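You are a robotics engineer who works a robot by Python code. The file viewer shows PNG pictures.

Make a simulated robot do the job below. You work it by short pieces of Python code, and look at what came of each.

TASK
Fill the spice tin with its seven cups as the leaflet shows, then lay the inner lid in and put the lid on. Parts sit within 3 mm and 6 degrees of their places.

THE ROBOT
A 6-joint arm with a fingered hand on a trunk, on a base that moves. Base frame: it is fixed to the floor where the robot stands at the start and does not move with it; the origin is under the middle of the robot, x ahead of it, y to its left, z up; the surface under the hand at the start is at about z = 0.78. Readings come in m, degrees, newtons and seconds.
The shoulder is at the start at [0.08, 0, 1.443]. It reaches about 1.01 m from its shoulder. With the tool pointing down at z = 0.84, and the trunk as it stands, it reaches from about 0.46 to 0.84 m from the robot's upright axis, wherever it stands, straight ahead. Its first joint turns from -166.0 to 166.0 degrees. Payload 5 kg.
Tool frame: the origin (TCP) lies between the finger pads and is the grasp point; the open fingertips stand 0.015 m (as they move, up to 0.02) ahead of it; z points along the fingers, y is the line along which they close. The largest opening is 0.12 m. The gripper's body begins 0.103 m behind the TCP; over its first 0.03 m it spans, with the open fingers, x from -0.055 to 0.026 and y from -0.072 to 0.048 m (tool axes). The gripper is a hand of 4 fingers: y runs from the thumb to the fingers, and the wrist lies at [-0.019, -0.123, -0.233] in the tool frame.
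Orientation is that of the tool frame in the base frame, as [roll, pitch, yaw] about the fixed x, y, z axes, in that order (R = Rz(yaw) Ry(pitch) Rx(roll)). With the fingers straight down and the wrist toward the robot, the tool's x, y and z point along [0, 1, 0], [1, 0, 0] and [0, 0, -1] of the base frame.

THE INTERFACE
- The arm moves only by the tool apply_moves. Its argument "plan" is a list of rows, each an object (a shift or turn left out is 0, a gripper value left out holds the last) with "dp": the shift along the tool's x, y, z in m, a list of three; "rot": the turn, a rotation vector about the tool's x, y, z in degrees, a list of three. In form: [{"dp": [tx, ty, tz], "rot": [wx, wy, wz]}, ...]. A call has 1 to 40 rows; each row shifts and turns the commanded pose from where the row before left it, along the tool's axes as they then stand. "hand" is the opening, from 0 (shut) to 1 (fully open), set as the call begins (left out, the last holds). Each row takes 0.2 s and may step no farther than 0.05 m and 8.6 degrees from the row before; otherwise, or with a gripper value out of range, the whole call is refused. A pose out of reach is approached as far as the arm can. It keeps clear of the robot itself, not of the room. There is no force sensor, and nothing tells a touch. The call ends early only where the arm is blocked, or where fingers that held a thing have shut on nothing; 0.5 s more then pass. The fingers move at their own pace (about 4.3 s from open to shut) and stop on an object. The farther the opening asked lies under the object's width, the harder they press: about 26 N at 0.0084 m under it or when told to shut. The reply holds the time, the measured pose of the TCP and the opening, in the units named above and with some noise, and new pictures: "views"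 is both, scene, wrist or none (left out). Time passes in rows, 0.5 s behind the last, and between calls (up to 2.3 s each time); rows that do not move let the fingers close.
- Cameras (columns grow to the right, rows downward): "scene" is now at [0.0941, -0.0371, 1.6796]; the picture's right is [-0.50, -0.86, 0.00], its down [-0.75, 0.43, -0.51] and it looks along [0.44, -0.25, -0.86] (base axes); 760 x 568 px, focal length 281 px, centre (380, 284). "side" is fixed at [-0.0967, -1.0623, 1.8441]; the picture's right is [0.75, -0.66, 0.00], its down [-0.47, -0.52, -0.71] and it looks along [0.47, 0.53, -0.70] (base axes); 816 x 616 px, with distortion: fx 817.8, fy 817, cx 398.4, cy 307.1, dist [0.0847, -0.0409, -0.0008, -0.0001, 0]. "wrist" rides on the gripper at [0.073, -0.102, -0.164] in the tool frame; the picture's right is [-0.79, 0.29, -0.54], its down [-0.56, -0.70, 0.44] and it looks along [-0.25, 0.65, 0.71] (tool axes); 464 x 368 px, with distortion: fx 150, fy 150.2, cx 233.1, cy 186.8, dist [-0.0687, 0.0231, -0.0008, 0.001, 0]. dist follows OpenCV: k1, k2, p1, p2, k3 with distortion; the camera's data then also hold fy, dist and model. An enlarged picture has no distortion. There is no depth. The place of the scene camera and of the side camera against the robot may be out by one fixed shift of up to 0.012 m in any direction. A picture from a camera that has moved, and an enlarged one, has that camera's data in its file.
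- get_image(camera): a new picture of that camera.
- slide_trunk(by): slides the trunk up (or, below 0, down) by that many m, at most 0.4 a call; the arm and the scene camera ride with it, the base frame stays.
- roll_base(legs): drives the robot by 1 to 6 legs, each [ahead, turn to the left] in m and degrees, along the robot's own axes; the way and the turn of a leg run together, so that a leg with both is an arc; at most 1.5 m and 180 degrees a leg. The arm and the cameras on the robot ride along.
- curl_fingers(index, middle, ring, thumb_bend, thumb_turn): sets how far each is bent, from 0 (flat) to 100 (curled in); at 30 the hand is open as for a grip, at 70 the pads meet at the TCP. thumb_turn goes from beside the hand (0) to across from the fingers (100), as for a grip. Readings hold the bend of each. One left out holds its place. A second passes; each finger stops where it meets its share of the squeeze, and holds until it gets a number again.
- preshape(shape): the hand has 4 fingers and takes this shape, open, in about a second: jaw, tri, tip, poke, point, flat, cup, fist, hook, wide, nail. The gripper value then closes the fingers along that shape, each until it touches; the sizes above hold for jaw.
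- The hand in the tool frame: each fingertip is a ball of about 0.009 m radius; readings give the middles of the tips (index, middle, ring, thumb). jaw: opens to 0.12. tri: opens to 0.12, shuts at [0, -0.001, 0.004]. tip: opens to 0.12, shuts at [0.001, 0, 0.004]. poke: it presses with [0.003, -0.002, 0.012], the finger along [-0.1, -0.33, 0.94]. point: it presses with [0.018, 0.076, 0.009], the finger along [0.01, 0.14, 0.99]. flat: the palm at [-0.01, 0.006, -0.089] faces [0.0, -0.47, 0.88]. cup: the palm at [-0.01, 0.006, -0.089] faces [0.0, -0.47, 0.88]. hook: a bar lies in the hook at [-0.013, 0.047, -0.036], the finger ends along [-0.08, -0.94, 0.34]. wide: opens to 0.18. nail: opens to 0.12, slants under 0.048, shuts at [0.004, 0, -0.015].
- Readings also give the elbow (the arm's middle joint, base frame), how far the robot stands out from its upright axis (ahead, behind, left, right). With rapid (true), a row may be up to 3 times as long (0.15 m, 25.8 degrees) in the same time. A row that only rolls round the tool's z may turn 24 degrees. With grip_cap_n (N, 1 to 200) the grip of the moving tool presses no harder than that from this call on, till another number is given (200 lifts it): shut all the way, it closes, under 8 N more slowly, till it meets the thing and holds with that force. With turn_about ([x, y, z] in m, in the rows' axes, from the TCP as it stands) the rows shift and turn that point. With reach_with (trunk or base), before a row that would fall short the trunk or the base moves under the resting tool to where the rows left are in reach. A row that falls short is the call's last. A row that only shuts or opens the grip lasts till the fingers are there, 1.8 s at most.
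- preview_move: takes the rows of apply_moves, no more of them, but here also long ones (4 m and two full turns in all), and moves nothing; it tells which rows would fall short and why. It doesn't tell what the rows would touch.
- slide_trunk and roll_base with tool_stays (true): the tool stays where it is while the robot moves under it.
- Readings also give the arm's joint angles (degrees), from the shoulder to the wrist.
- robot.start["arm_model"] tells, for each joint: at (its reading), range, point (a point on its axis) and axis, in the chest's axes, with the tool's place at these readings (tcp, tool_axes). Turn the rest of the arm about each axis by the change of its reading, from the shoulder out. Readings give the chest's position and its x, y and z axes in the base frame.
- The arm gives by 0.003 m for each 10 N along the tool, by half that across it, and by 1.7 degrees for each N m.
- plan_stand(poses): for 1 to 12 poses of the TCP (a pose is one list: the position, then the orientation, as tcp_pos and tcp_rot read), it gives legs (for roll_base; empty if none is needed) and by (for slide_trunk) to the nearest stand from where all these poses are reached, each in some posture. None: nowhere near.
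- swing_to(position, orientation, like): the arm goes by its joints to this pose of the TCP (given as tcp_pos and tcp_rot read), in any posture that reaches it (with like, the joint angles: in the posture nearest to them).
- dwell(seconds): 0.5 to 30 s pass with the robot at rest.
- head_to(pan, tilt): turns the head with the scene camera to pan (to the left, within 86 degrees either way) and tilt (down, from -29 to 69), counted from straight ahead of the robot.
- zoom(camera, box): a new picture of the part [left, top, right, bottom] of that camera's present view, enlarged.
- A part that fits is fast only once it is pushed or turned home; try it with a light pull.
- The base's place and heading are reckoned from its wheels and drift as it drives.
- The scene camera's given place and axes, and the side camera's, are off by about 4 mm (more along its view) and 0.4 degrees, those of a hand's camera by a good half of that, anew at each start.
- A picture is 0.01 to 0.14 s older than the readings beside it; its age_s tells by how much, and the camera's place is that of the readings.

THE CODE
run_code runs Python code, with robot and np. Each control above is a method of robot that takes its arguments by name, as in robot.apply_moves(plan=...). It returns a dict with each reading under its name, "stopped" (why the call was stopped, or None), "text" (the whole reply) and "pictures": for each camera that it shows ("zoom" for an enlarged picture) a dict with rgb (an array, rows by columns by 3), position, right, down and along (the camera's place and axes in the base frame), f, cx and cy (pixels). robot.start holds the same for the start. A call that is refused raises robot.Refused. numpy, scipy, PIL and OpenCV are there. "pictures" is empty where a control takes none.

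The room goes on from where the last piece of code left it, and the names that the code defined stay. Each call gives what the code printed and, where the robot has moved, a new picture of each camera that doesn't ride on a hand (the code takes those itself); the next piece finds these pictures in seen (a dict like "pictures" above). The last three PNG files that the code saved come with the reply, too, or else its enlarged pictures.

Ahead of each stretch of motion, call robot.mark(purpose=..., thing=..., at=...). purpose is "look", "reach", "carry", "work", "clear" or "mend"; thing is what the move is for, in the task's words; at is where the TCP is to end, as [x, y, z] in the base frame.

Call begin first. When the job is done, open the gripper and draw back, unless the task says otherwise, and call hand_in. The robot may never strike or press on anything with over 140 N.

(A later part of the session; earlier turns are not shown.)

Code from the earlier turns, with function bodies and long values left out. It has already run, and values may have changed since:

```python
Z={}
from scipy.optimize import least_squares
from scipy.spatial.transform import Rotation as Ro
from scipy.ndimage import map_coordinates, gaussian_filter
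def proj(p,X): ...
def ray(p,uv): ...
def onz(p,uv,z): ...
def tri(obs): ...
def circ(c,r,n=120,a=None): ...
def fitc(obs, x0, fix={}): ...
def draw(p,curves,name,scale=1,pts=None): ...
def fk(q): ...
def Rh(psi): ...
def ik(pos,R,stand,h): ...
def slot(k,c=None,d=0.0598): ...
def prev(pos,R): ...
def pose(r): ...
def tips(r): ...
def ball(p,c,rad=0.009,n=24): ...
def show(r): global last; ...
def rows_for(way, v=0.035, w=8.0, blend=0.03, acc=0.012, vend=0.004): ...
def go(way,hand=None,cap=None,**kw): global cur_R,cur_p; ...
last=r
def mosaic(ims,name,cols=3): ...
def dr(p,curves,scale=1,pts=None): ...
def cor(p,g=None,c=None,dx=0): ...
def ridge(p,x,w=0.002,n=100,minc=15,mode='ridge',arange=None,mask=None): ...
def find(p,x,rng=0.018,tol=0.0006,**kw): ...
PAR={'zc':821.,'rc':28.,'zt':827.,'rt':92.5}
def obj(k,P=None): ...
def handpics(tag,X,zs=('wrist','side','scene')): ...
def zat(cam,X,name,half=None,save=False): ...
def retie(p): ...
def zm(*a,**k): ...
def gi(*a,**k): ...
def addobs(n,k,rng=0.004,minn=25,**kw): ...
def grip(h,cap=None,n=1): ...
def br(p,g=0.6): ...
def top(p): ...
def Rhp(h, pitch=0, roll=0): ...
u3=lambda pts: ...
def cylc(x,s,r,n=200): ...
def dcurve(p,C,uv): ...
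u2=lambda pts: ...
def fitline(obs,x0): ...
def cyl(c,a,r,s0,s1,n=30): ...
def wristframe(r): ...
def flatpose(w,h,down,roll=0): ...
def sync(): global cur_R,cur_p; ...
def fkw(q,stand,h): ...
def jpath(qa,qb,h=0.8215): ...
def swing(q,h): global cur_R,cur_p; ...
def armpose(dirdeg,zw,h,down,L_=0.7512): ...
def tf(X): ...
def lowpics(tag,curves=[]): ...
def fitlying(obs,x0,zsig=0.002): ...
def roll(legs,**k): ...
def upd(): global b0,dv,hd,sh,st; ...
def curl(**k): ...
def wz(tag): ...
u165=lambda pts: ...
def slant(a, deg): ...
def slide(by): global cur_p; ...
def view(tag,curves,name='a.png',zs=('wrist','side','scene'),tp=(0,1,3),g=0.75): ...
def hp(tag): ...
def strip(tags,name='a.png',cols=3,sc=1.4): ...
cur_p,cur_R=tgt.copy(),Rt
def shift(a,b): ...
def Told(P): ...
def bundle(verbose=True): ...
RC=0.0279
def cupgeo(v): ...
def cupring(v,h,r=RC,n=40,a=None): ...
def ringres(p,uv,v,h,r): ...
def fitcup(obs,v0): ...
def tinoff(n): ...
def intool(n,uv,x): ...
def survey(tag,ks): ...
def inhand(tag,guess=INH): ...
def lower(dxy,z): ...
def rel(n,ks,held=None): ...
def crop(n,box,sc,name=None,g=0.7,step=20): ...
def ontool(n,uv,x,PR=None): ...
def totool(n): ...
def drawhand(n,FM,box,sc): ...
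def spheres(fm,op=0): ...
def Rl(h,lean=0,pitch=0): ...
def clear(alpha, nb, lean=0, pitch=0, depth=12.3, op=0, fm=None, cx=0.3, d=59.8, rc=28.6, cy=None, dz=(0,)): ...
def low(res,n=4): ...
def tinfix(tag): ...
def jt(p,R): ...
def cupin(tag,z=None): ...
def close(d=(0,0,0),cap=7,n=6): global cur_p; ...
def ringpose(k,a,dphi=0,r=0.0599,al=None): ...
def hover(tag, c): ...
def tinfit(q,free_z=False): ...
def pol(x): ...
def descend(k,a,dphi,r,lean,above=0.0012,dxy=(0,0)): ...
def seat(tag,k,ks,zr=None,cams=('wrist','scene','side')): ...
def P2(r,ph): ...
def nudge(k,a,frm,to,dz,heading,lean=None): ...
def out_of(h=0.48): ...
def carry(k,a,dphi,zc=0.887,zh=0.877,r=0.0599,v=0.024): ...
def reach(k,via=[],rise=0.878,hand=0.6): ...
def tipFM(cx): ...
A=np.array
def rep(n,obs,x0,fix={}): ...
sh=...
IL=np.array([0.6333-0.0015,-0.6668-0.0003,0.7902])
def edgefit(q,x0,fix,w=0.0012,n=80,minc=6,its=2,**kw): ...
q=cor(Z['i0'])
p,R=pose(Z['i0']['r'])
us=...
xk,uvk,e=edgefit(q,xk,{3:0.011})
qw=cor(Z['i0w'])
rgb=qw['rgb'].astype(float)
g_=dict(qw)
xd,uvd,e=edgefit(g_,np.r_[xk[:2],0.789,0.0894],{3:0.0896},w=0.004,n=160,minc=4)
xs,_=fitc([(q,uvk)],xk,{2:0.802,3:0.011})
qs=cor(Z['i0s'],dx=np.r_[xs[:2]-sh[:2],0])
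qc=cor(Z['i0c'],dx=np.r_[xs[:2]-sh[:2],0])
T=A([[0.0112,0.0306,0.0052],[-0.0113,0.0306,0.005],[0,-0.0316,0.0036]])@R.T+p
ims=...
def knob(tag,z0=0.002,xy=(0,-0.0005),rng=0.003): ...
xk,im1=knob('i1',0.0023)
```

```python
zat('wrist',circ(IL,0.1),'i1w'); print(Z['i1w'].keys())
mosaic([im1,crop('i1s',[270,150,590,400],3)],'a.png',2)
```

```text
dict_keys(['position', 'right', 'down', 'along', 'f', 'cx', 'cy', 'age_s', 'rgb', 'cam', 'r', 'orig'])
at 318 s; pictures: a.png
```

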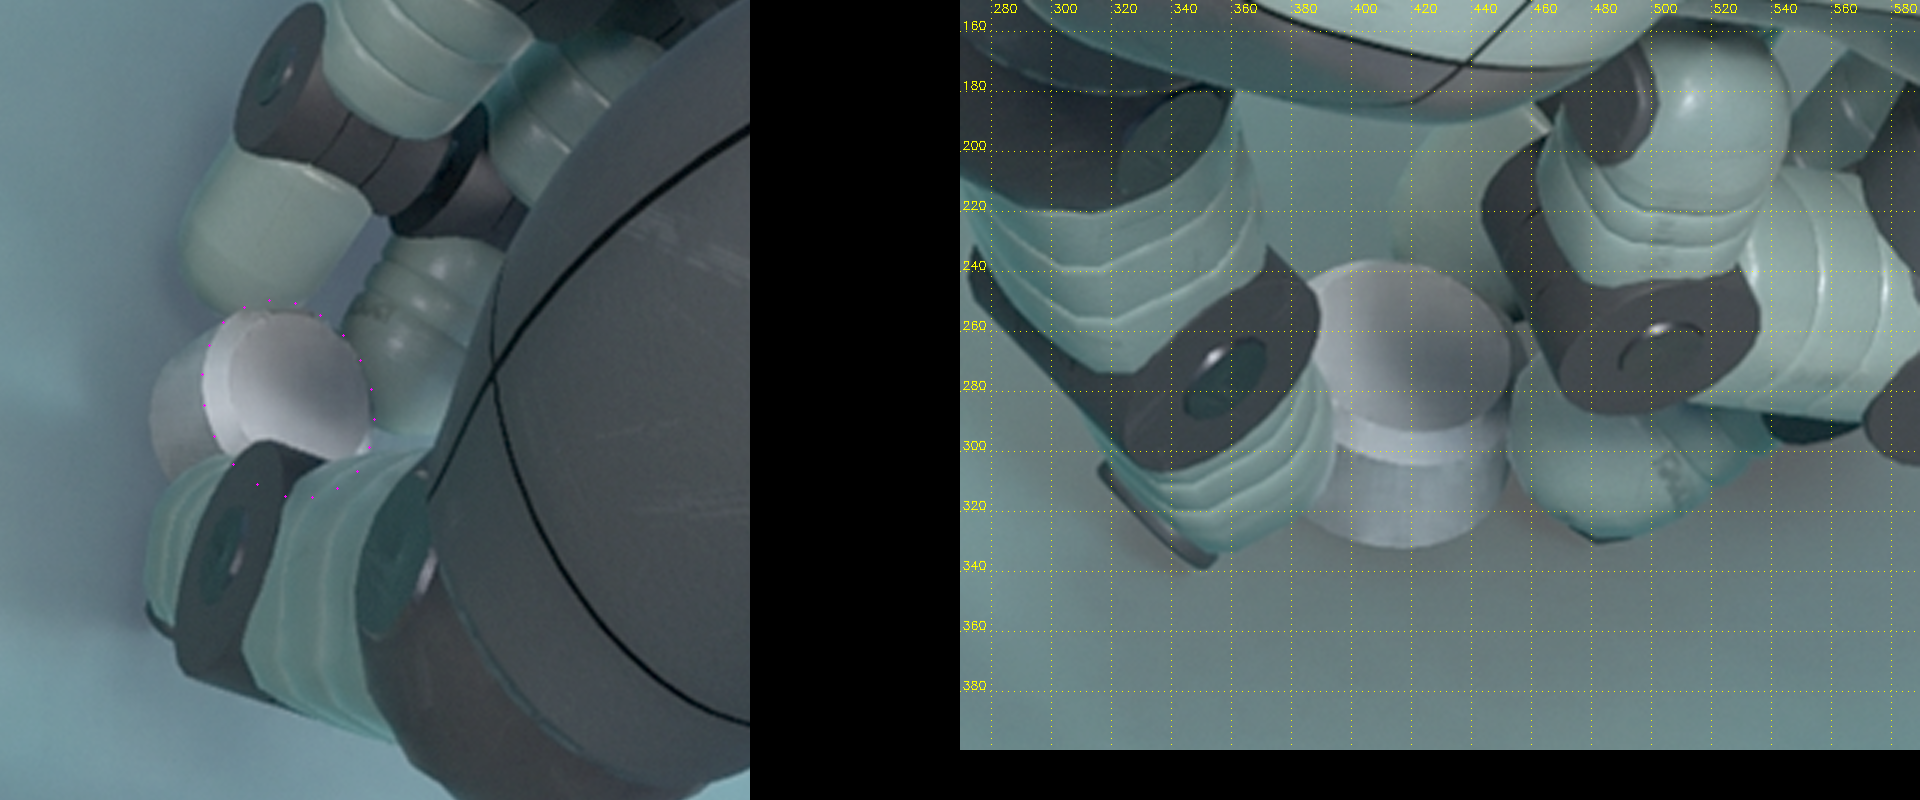

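```python
t=obj('tin')
robot.mark(purpose='carry',thing='inner lid',at=[t[0],t[1],0.8455])
go([(cur_p+[0,0,0.011],cur_R)],v=0.004,acc=0.0015,vend=0.002)
xk,im2=knob('i1b',0.0023)
def circ3(v,r,n=120,a=None,h=0):
    a=np.linspace(0,2*np.pi,n,endpoint=False) if a is None else a
    return np.c_[r*np.cos(a),r*np.sin(a),h+0*r*a]@Ro.from_rotvec([v[3],v[4],0]).as_matrix().T+v[:3]
def res3(q,uv,v,r,h=0):
    M=Ro.from_rotvec([v[3],v[4],0]).as_matrix(); o=(q['position']-v[:3])@M; d=ray(q,uv)@M; s=(h-o[2])/d[:,2]
    return (np.linalg.norm(o[:2]+s[:,None]*d[:,:2],axis=1)-r)*1000
def edges3(q,v,r,w=0.003,n=180,thr=2.0,h=0):
    im=np.stack([gaussian_filter(q['rgb'][:,:,c].astype(float),0.8) for c in range(3)],2); out=[]
    rr=np.linspace(r-w,r+w,41)
    for a_ in np.linspace(0,2*np.pi,n,endpoint=False):
        prof=0; ok=True
        for da in np.linspace(-0.02,0.02,9):
            uv=proj(q,circ3(v,rr,a=np.full(41,a_+da),h=h))
            if uv.min()<1 or uv[:,0].max()>im.shape[1]-2 or uv[:,1].max()>im.shape[0]-2: ok=False; break
            prof=prof+np.stack([map_coordinates(im[:,:,c],uv.T[::-1],order=1) for c in range(3)],1)/9
        if not ok: continue
        gr=np.linalg.norm(np.gradient(gaussian_filter(prof,(1,0)),axis=0),axis=1)*(0.001/(rr[1]-rr[0])); i=3+np.argmax(gr[3:-3])
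        if gr[i]>thr and gr[i]>=gr[i-1] and gr[i]>=gr[i+1] and gr[i]>1.8*np.median(gr): out.append(proj(q,circ3(v,rr[i:i+1],a=np.array([a_]),h=h))[0])
    return np.array(out).reshape(-1,2)
def fit3(qs,v0,r,ws=(0.004,0.002),prior=None,extra=[]):
    v=np.array(v0,float)
    for w in ws:
        ob=[(q,edges3(q,v,r,w)) for q in qs]
        s=least_squares(lambda v:np.concatenate([res3(q,uv,v,r) for q,uv in ob if len(uv)]+[res3(q,uv,v,r_,h_) for q,uv,r_,h_ in extra]+([prior(v)] if prior else [])),v,x_scale=[.001]*3+[.01]*2,loss='cauchy',f_scale=0.5); v=s.x
    print('n',[len(uv) for q,uv in ob],'med',np.median(abs(s.fun)).round(2),'centre',(v[:3]*1000).round(1),'tilt',np.degrees(v[3:]).round(2)); return v,ob
p,R=pose(last); c0=p+R@np.array([0.0005,-0.0007,0.0152])
for cam in('wrist','side','scene'): zat(cam,circ(c0,0.1),'i1b_'+cam)
qs=[cor(Z['i1b_wrist'])]+[cor(Z['i1b_'+c],dx=np.array([-0.0012,-0.0005,0])) for c in('side','scene')]
v,ob=fit3(qs,np.r_[c0,0,0],0.0895); print('in tool',R.T@(v[:3]-p)*1000)
v1,_=fit3(qs[:1],v,0.0895); print('wrist only in tool',R.T@(v1[:3]-p)*1000)
v0_,_=fit3([cor(Z['i1w'])],np.r_[IL-[0,0,0.001],0,0],0.0895); p0,R0=pose(Z['i1w']['r']); print('on mat, wrist only, in tool',R0.T@(v0_[:3]-p0)*1000)
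mosaic([dr(q,[circ3(v,0.0895,40)],s_,uv) for (q,uv),s_ in zip(ob,(2,1.15,1.2))]+[im2[:740]],'a.png',2)
```

```text
5 rows
{'stopped': None, 't': 319.2, 'tcp_pos': [0.6312, -0.6686, 0.8149], 'tcp_rot': [179.7, 0.0, 70.0], 'grip_width': 0.0128, 'bend': [66.0, 67.0, 100.0, 65.0, 100.0], 'fingertips': [[0.0108, 0.0154, 0.0056], [-0.0123, 0.0133, 0.0049], [-0.0331, -0.0053, -0.0775], [-0.0004, -0.0183, 0.003]], 'joint angles': [22.9, 23.2, 0.0, 85.6, 13.0, -73.7, -20.8]}
  cmd [ 0.6298 -0.6679  0.8141] err mm [ 1.3823 -0.7317  0.8   ]
i1b knob shoulder in tool [ 0.6 -0.7  2.3 11. ] free z [-0.1  0.4  4.1 11. ] 38 0.2
n [93, 149, 110] med 0.42 centre [ 631.6 -668.   799.3] tilt [-1.13  2.46]
in tool [ 0.6528  0.0649 15.5668]
n [96] med 0.21 centre [ 631.6 -668.6  797.7] tilt [0.64 2.79]
wrist only in tool [ 0.1206  0.2536 17.22  ]
n [89] med 0.06 centre [ 631.1 -667.5  788.6] tilt [-0.35 -0.14]
on mat, wrist only, in tool [-0.0382 -0.4698 16.3124]
at 319 s; pictures: scene, side, a.png
```

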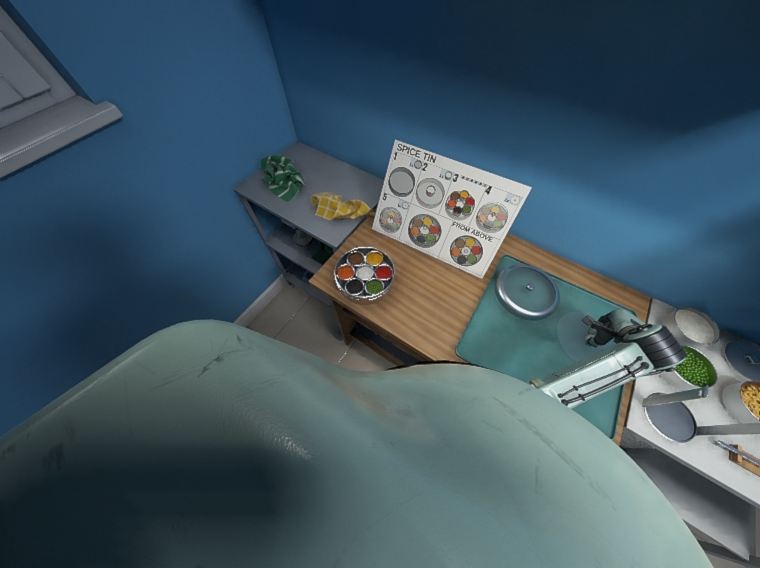

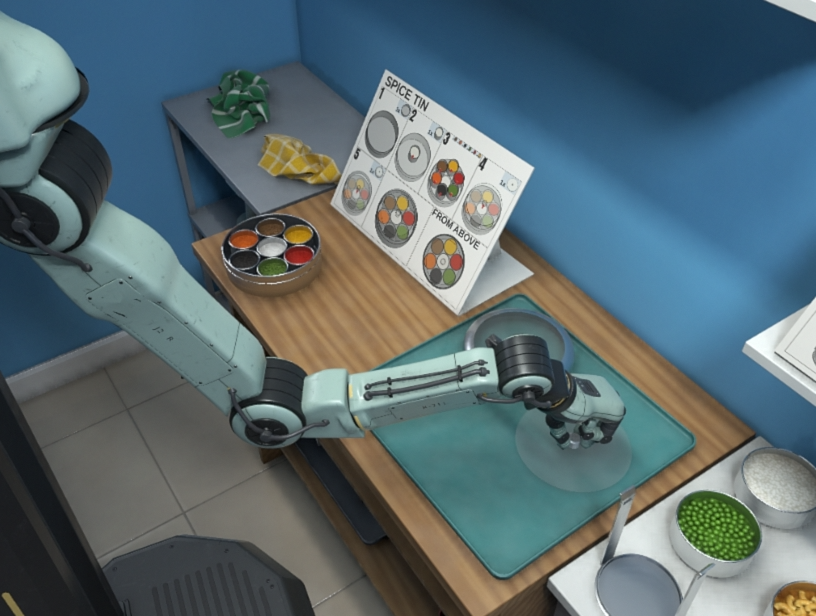

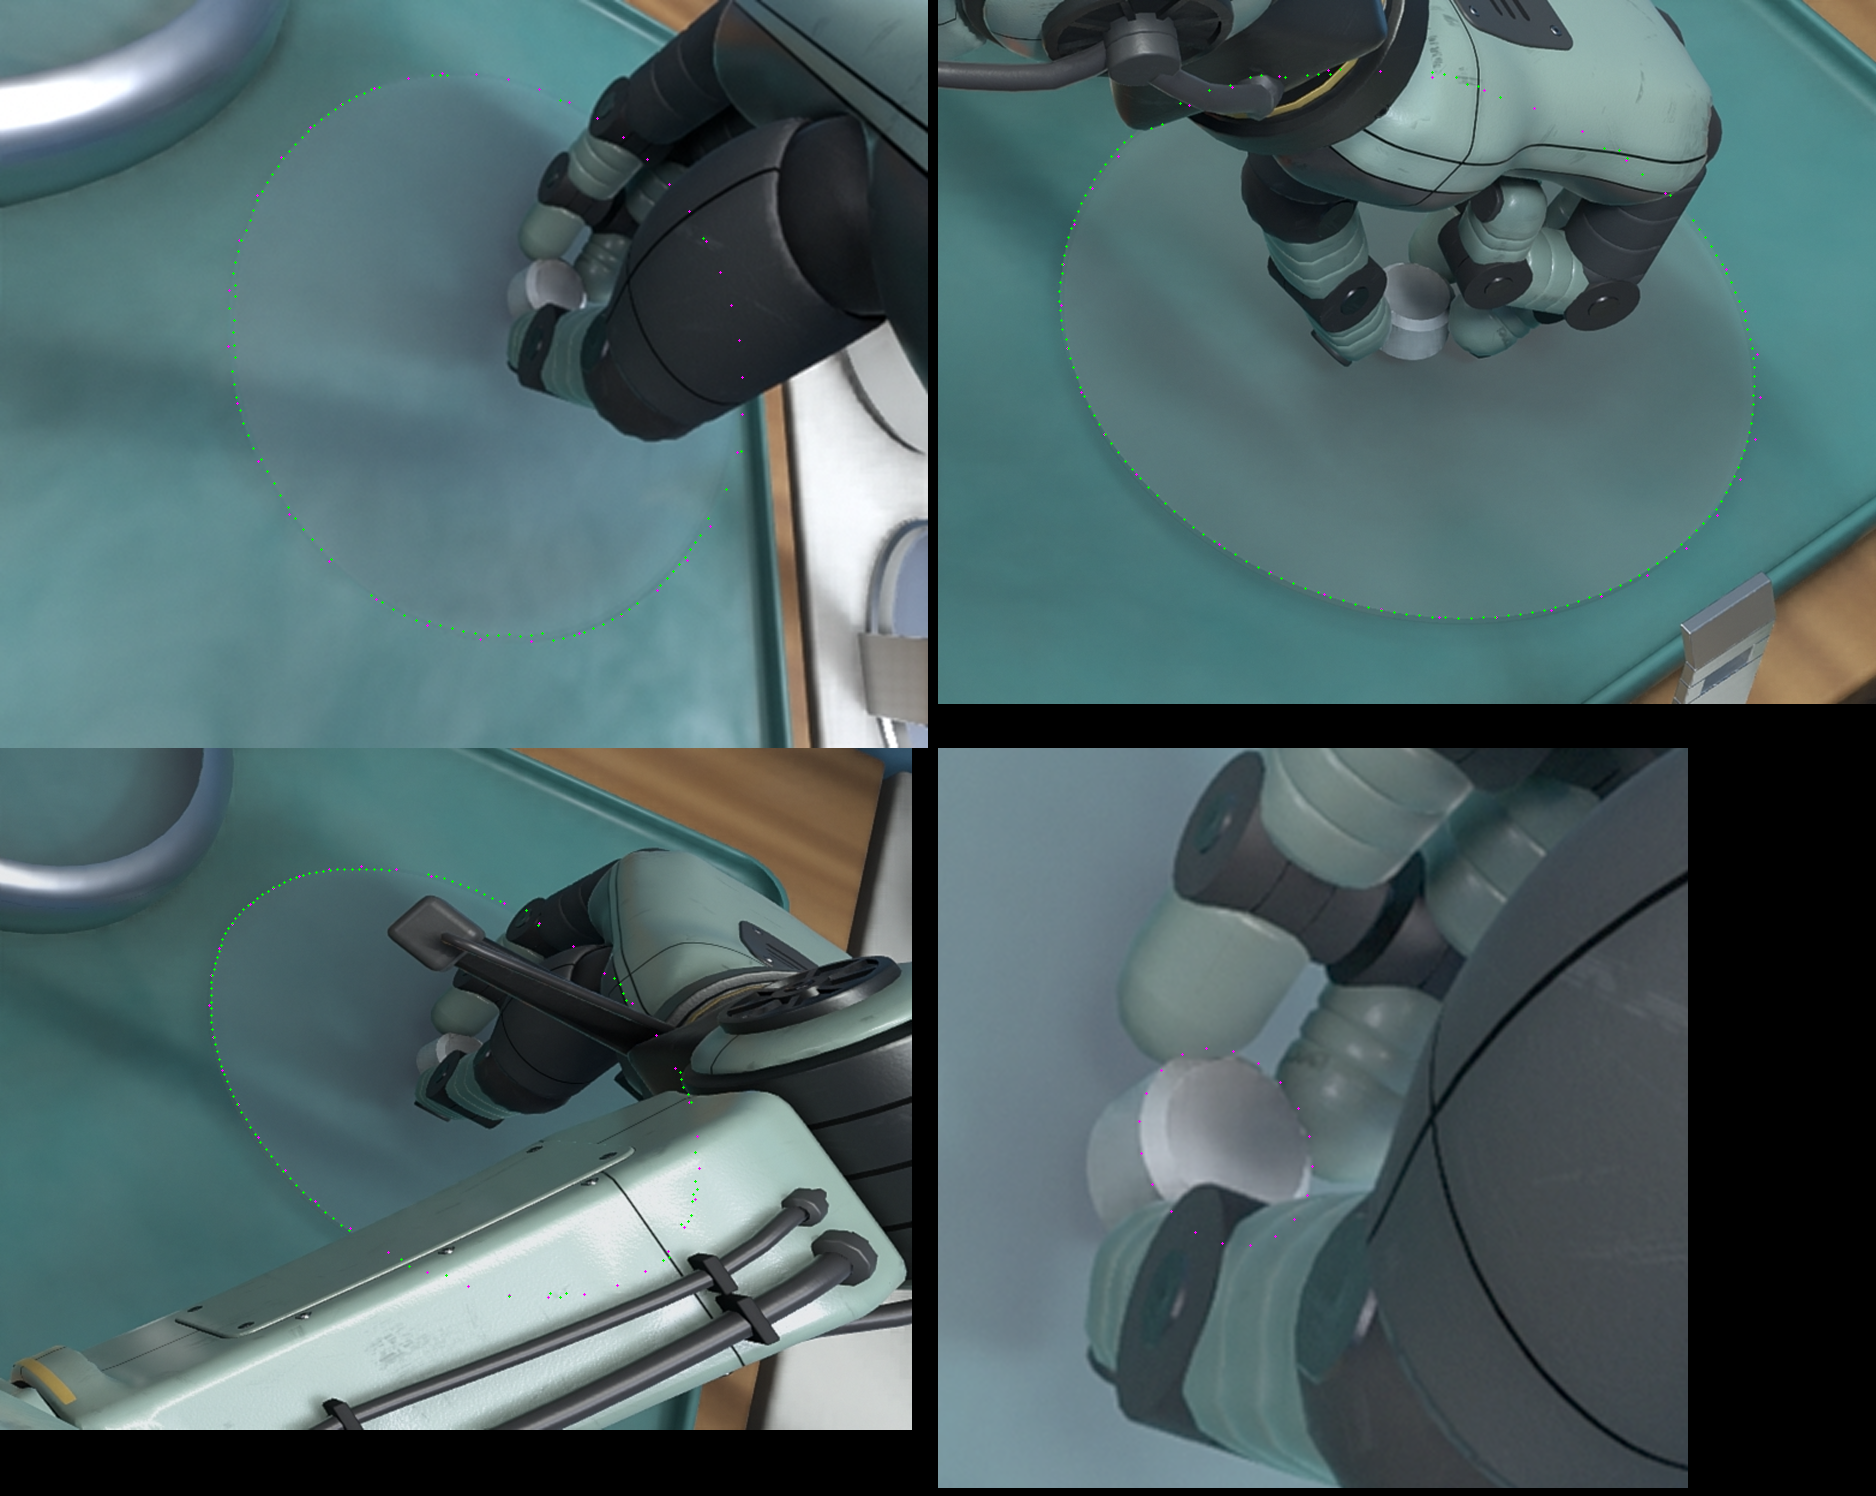

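```python
R=Ro.from_rotvec(np.radians([0,-2.4,0])).as_matrix()@cur_R
go([(cur_p+[-0.006,0.004,0.018],R)],v=0.006,w=2,acc=0.002,vend=0.003)
xk,im3=knob('i1c',0.0023)
p,R=pose(last); c0=p+R@np.array([0.0003,0,0.016])
for cam in('wrist','side','scene'): zat(cam,circ(c0,0.1),'i1c_'+cam)
qs=[cor(Z['i1c_wrist'])]+[cor(Z['i1c_'+c],dx=np.array([-0.0012,-0.0005,0])) for c in('side','scene')]
v,ob=fit3(qs,np.r_[c0,0,0],0.0893); print('in tool',R.T@(v[:3]-p)*1000)
v1,_=fit3(qs[:1],v,0.0895); print('wrist only in tool',R.T@(v1[:3]-p)*1000)
mosaic([crop(n,[110,110,250,260],4.6) for n in('i1','i1b','i1c')],'a.png',3)
```

```text
6 rows
{'stopped': None, 't': 320.7, 'tcp_pos': [0.6255, -0.6647, 0.8321], 'tcp_rot': [177.5, -0.7, 69.9], 'grip_width': 0.0128, 'bend': [66.0, 67.0, 100.0, 65.0, 100.0], 'fingertips': [[0.0108, 0.0154, 0.0056], [-0.0101, 0.0133, 0.005], [-0.0331, -0.0053, -0.0775], [-0.0004, -0.0183, 0.003]], 'joint angles': [23.8, 21.8, 0.0, 90.0, 14.7, -75.1, -20.7]}
  cmd [ 0.6238 -0.6639  0.8321] err mm [ 1.6823 -0.8317 -0.    ]
i1c knob shoulder in tool [ 0.8 -0.8  2.3 11. ] free z [-0.3  1.   5.3 11. ] 44 0.26
n [107, 143, 117] med 0.4 centre [ 626.2 -663.9  815.8] tilt [-0.72  0.72]
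in tool [ 0.7563 -0.2937 16.2934]
n [102] med 0.16 centre [ 626.6 -664.5  814.9] tilt [0.66 0.78]
wrist only in tool [ 0.3293  0.2384 17.2668]
at 321 s; pictures: scene, side, a.png
```

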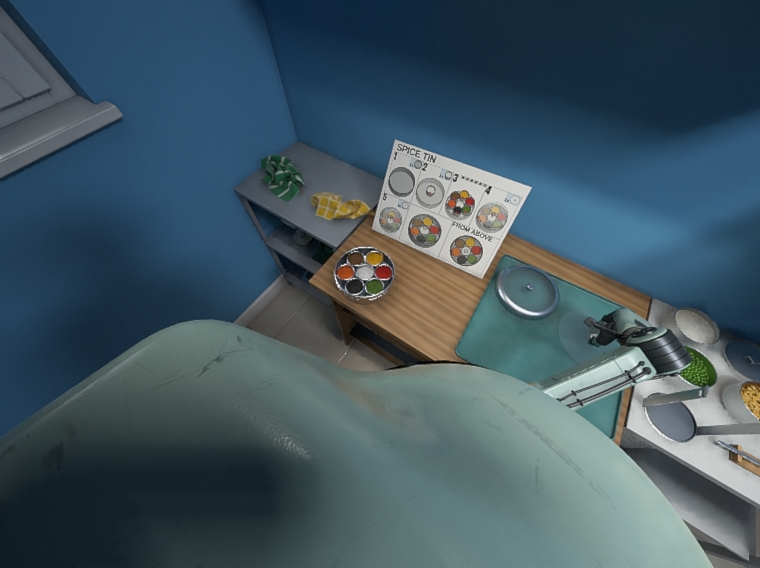

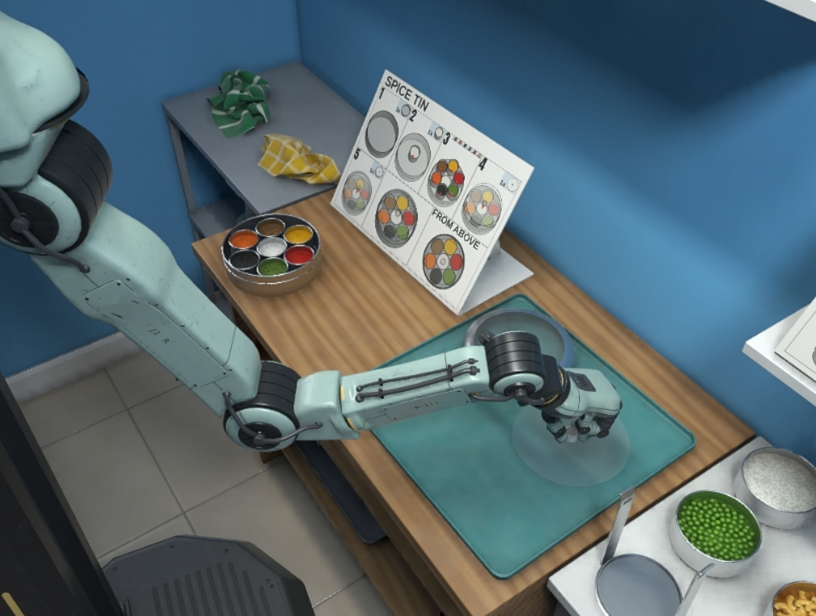

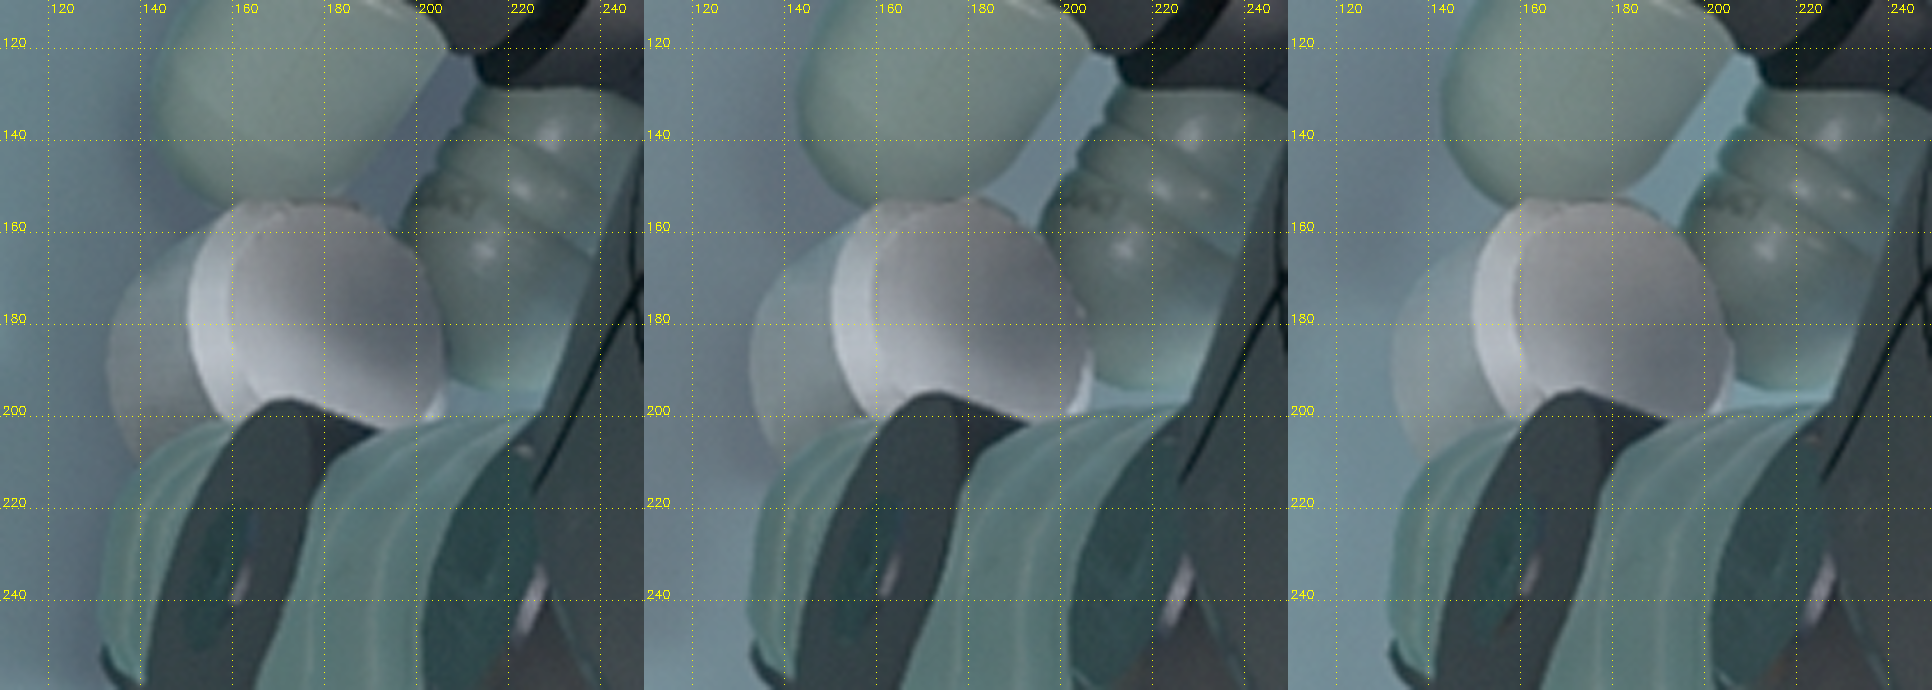

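```python
DI=np.array([0.0005,0,0.0166])
R=Ro.from_rotvec(np.radians([0,-0.9,0])).as_matrix()@cur_R; R=Ro.from_euler('z',8,degrees=True).as_matrix()@R
g=np.r_[t[:2],0.8297]-R@DI
robot.mark(purpose='carry',thing='inner lid',at=g.tolist())
go([(cur_p+[-0.015,0.01,0.028],cur_R),(np.array([0.555,-0.45,0.866]),cur_R),(np.r_[g[:2],0.870],R),(np.r_[g[:2],0.862],R)],v=0.025,blend=[0.015,0.1,0.02],acc=0.005,vend=0.0015)
def discs(tag,r=0.0893,DI=DI,ws=(0.003,0.0018)):
    t=obj('tin'); p,R=pose(last); c0=p+R@DI; qs=[]
    for cam in('wrist','side','scene'):
        n=tag+'_'+cam; zat(cam,np.r_[circ(c0,0.1),circ(t,0.1)],n); q=cor(Z[n])
        # register on the cups' rims and the tin's rim
        ob=[]
        for k,(rr,ph) in CUPS.items():
            x0=np.r_[t[:2]+P2(rr,ph)[:2],PAR['zs']/1000,RC]; x,uv=find(q,x0,rng=0.003,w=0.0014,minc=6)
            if len(uv)>25: ob.append((x0,uv))
        def res(o):
            q2=dict(q); q2['position']=q['position']+o/1000
            return np.r_[np.concatenate([(np.linalg.norm(onz(q2,uv,x0[2])[:,:2]-x0[:2],axis=1)-x0[3])*1000 for x0,uv in ob]),o[2]*(0.1 if cam=='wrist' else 100)]
        s=least_squares(res,np.zeros(3),loss='cauchy',f_scale=0.4); print(cam,'seen off',(-s.x).round(2),'cups',len(ob),'med',np.median(abs(s.fun)).round(2)); qs.append(cor(Z[n],dx=s.x/1000))
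        if cam=='wrist': cw=pose(Z[n]['r'])[0]+pose(Z[n]['r'])[1]@DI+s.x/1000; print('  held centre by hand pose: off tin',((cw-t[:3])*1000).round(1))
    return qs,cw
CUPS={'white':(0.5,-86),'green':(60.8,-123),'black':(59.8,177.5),'orange':(60.4,117.3),'brown':(59.3,57.8),'red':(59,-64.2),'yellow':(60.5,-2.4)}
qs,cw=discs('i2'); xk,im3=knob('i2',0.0023)
v,ob=fit3(qs,np.r_[cw,0,0],0.0893,ws=(0.0025,0.0015)); print('off tin',(v[:3]-t[:3])*1000)
def show3(qs,curves,name,pts=None,extra=[]):
    ims=[]
    for i,q in enumerate(qs):
        q=dict(q); q['rgb']=br(q,0.75); s_={'wrist':2.1,'side':1.2,'scene':2.2}[q['cam']]; im=dr(q,curves,s_,None if pts is None else pts[i])
        if q['cam']=='scene': u=(proj(q,obj('tin')[None,:3])[0]*s_).astype(int); im=im[max(u[1]-400,0):u[1]+370,max(u[0]-490,0):u[0]+490]
        ims.append(im)
    mosaic(ims+extra,name,2)
show3(qs,[circ3(v,0.0893,30)],'a.png',extra=[crop('i2',[110,110,250,260],4.6)])
```

```text
34 rows
{'stopped': None, 't': 327.7, 'tcp_pos': [0.5285, 0.0034, 0.8605], 'tcp_rot': [176.6, -1.1, 78.2], 'grip_width': 0.0134, 'bend': [66.0, 68.0, 100.0, 64.0, 100.0], 'fingertips': [[0.0108, 0.0154, 0.0056], [-0.0109, 0.0129, 0.0041], [-0.0331, -0.0053, -0.0775], [-0.0002, -0.0188, 0.0042]], 'joint angles': [-65.1, 9.3, 0.0, 112.8, -33.4, -96.1, 47.5]}
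  cmd [0.53   0.0011 0.862 ] err mm [-1.4716  2.2842 -1.5   ]
wrist seen off [-0.78  1.05 -0.91] cups 6 med 0.17
  held centre by hand pose: off tin [-0.6  1.2  9.2]
side seen off [-0.13 -0.   -0.  ] cups 6 med 0.11
scene seen off [-1.38  0.42 -0.  ] cups 4 med 0.1
i2 knob shoulder in tool [ 0.7 -1.7  2.3 11. ] free z [ 0.5 -1.4  2.8 11. ] 45 0.24
n [65, 102, 72] med 0.48 centre [528.9   3.4 843.8] tilt [-0.53 -1.2 ]
off tin [-2.1275  1.6155  8.0699]
at 328 s; pictures: scene, side, a.png
```

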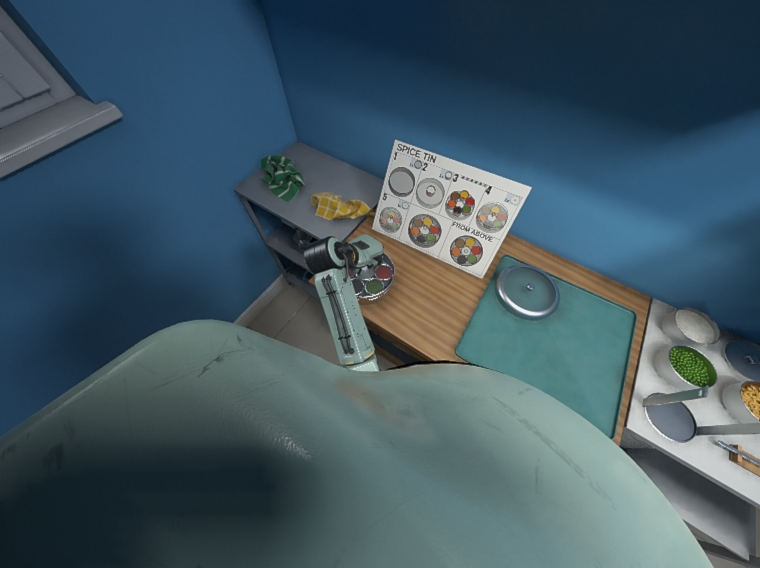

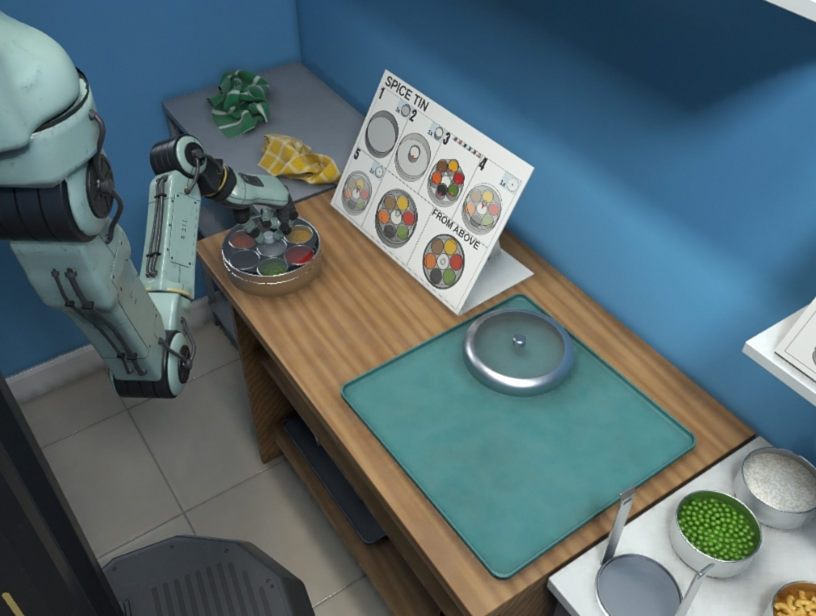

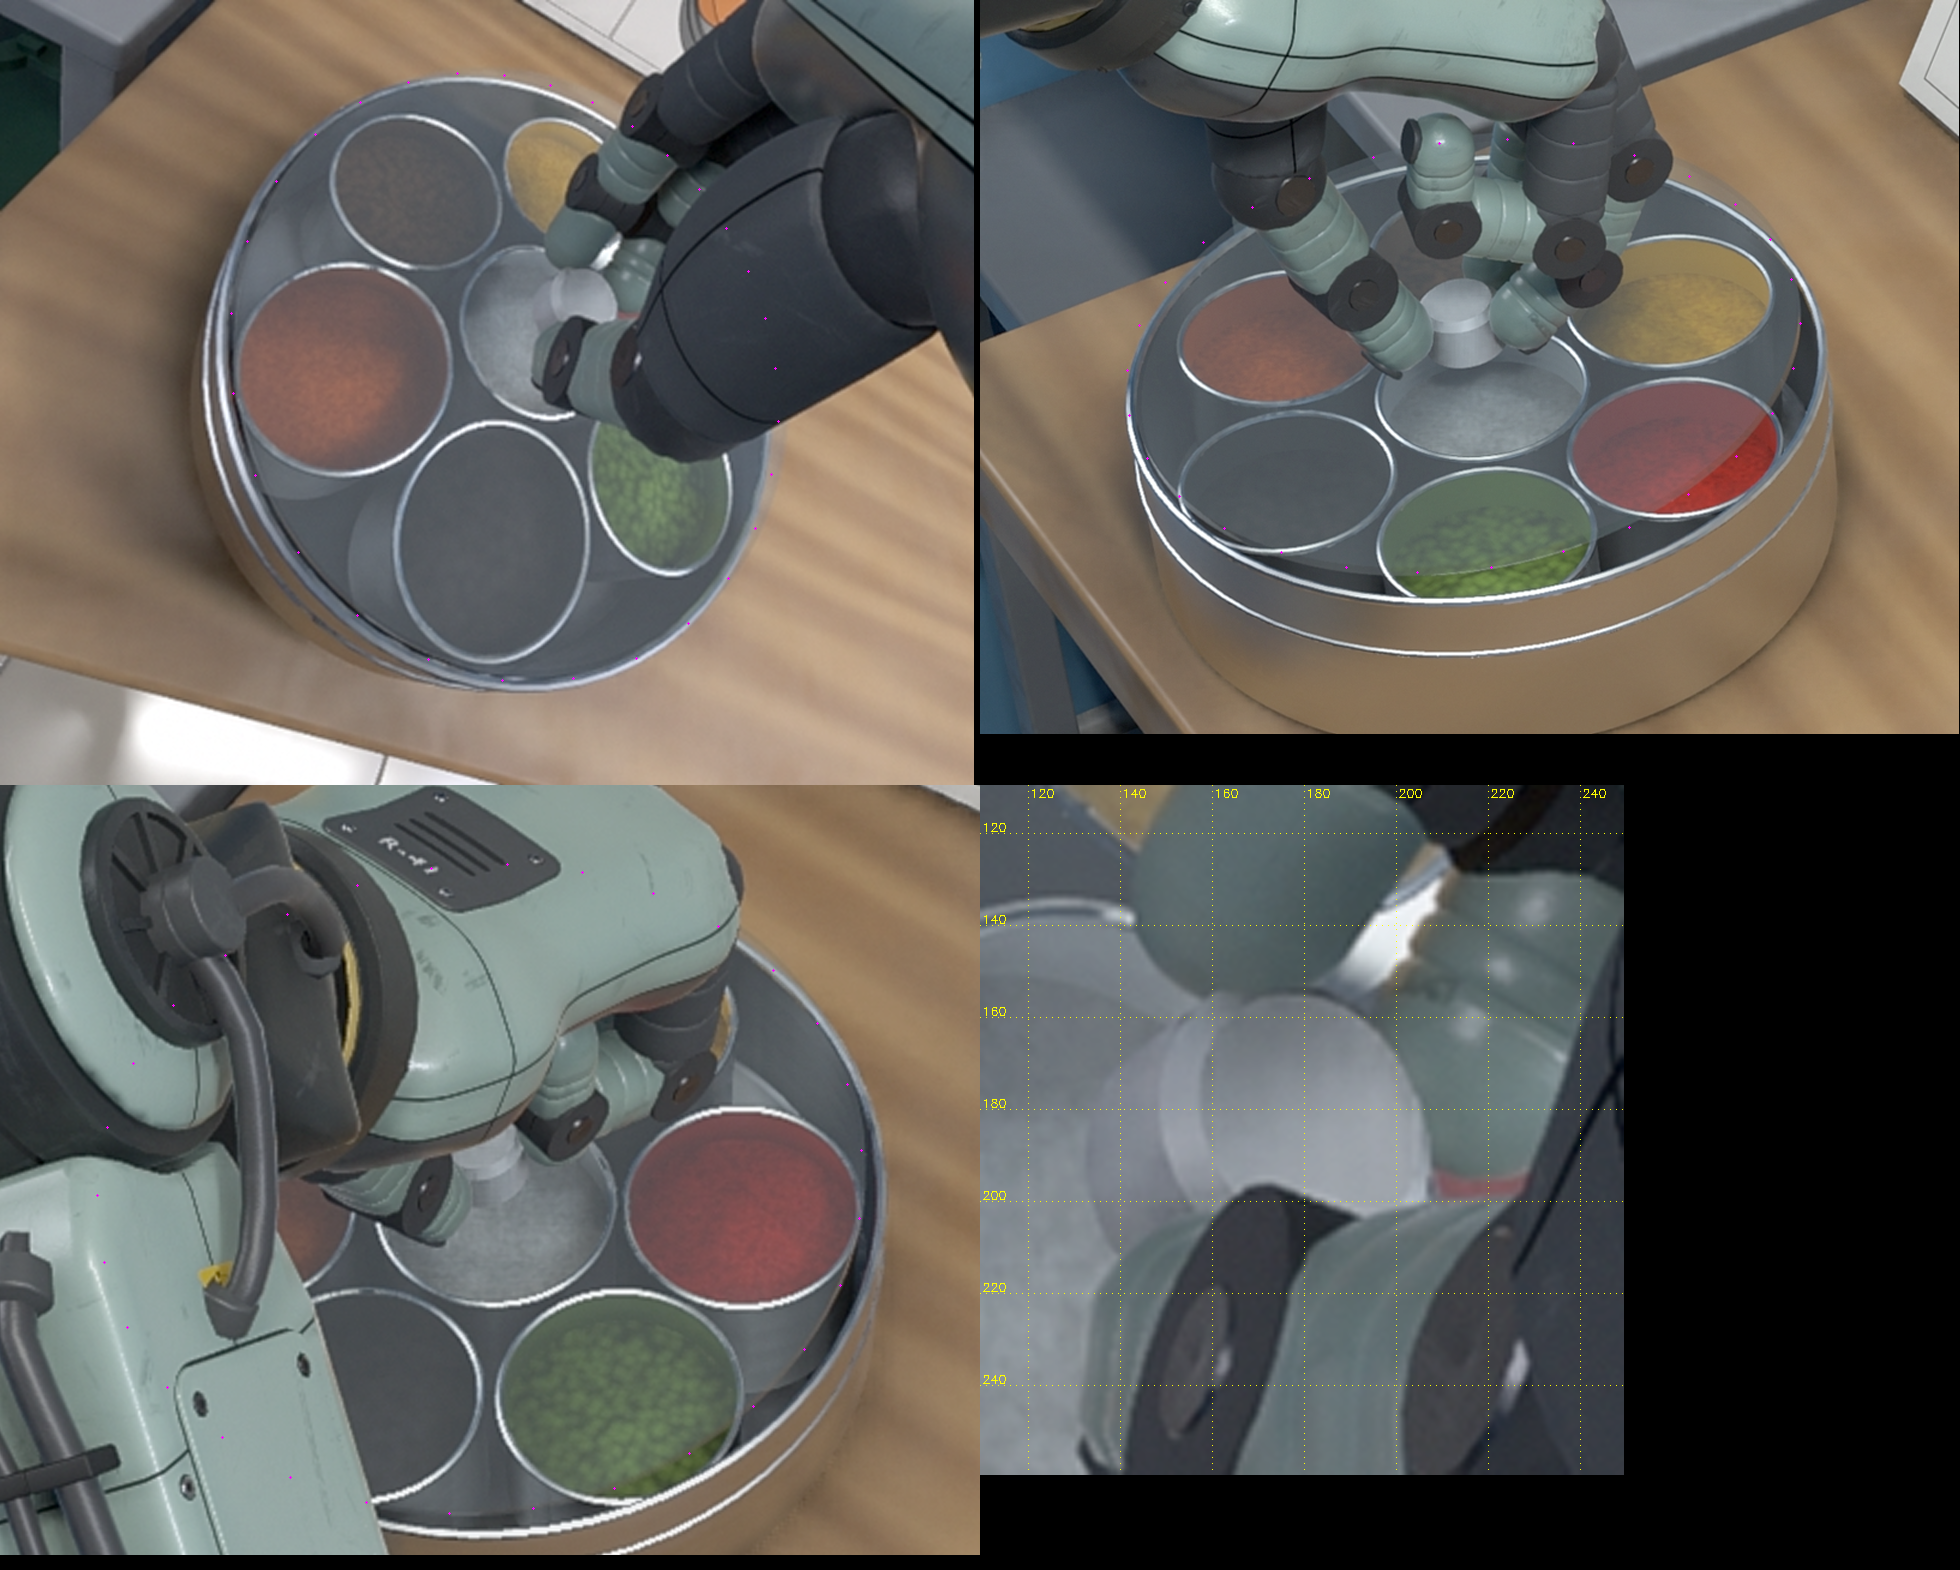

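```python
R=Ro.from_rotvec(np.radians([0.3,0.9,0])).as_matrix()@cur_R
c=cur_p+cur_R@DI+[0.0015,-0.0011,-0.0035]
go([(c-R@DI,R)],v=0.002,w=1,acc=0.002,vend=0.001)
DI=np.array([0.0005,-0.0009,0.0168])
qs,cw=discs('i3',DI=DI); xk,im3=knob('i3',0.0023)
v,ob=fit3(qs,np.r_[cw,0,0],0.0893,ws=(0.0018,0.0012)); print('off tin',(v[:3]-t[:3])*1000)
def kn(qs,c,name):
    ims=[]
    for q in qs:
        q=dict(q); q['rgb']=br(q,0.8); s_=int(round(9/ (q['f']/np.linalg.norm(c-q['position'])/3000))*1.0); s_=min(s_,22)
        u=proj(q,c[None]+[0,0,0.006])[0]; h=int(320/s_); b=[int(u[0])-h,int(u[1])-h,int(u[0])+h,int(u[1])+h]
        q['rgb']=q['rgb'][b[1]:b[3],b[0]:b[2]]; q['cx']-=b[0]; q['cy']-=b[1]
        ims.append(dr(q,[circ(c+[0,0,0.001],0.011,70),circ(c+[0,0,0.013],0.011,70)],s_)); print(q['cam'],'px per mm',round(s_*q['f']/np.linalg.norm(c-q['position'])/1000,1))
    mosaic(ims,name,3)
kn(qs,cw,'b.png')
show3(qs,[circ3(v,0.0893,30)],'a.png',extra=[crop('i3',[110,110,250,260],4.6)])
```

```text
3 rows
{'stopped': None, 't': 328.7, 'tcp_pos': [0.5321, 0.0015, 0.8569], 'tcp_rot': [177.2, -1.0, 78.2], 'grip_width': 0.0133, 'bend': [66.0, 68.0, 100.0, 64.0, 100.0], 'fingertips': [[0.0108, 0.0154, 0.0056], [-0.0109, 0.0129, 0.0041], [-0.0331, -0.0053, -0.0775], [-0.0002, -0.0188, 0.0042]], 'joint angles': [-64.3, 9.5, 0.0, 112.3, -32.5, -96.0, 47.3]}
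  cmd [ 0.5317 -0.0001  0.8585] err mm [ 0.3681  1.571  -1.611 ]
wrist seen off [-0.02  0.98 -1.22] cups 6 med 0.14
  held centre by hand pose: off tin [ 1.2 -0.4  5.6]
side seen off [-0.01  0.04 -0.  ] cups 6 med 0.14
scene seen off [-1.36  0.38 -0.  ] cups 4 med 0.12
i3 knob shoulder in tool [ 0.7 -1.7  2.3 11. ] free z [ 0.5 -1.4  2.8 11. ] 47 0.21
n [78, 93, 45] med 0.51 centre [531.5   1.3 840.6] tilt [0.27 0.33]
off tin [ 0.4379 -0.4746  4.917 ]
wrist px per mm 26.8
side px per mm 27.7
scene px per mm 27.1
at 329 s; pictures: scene, side, b.png, a.png
```

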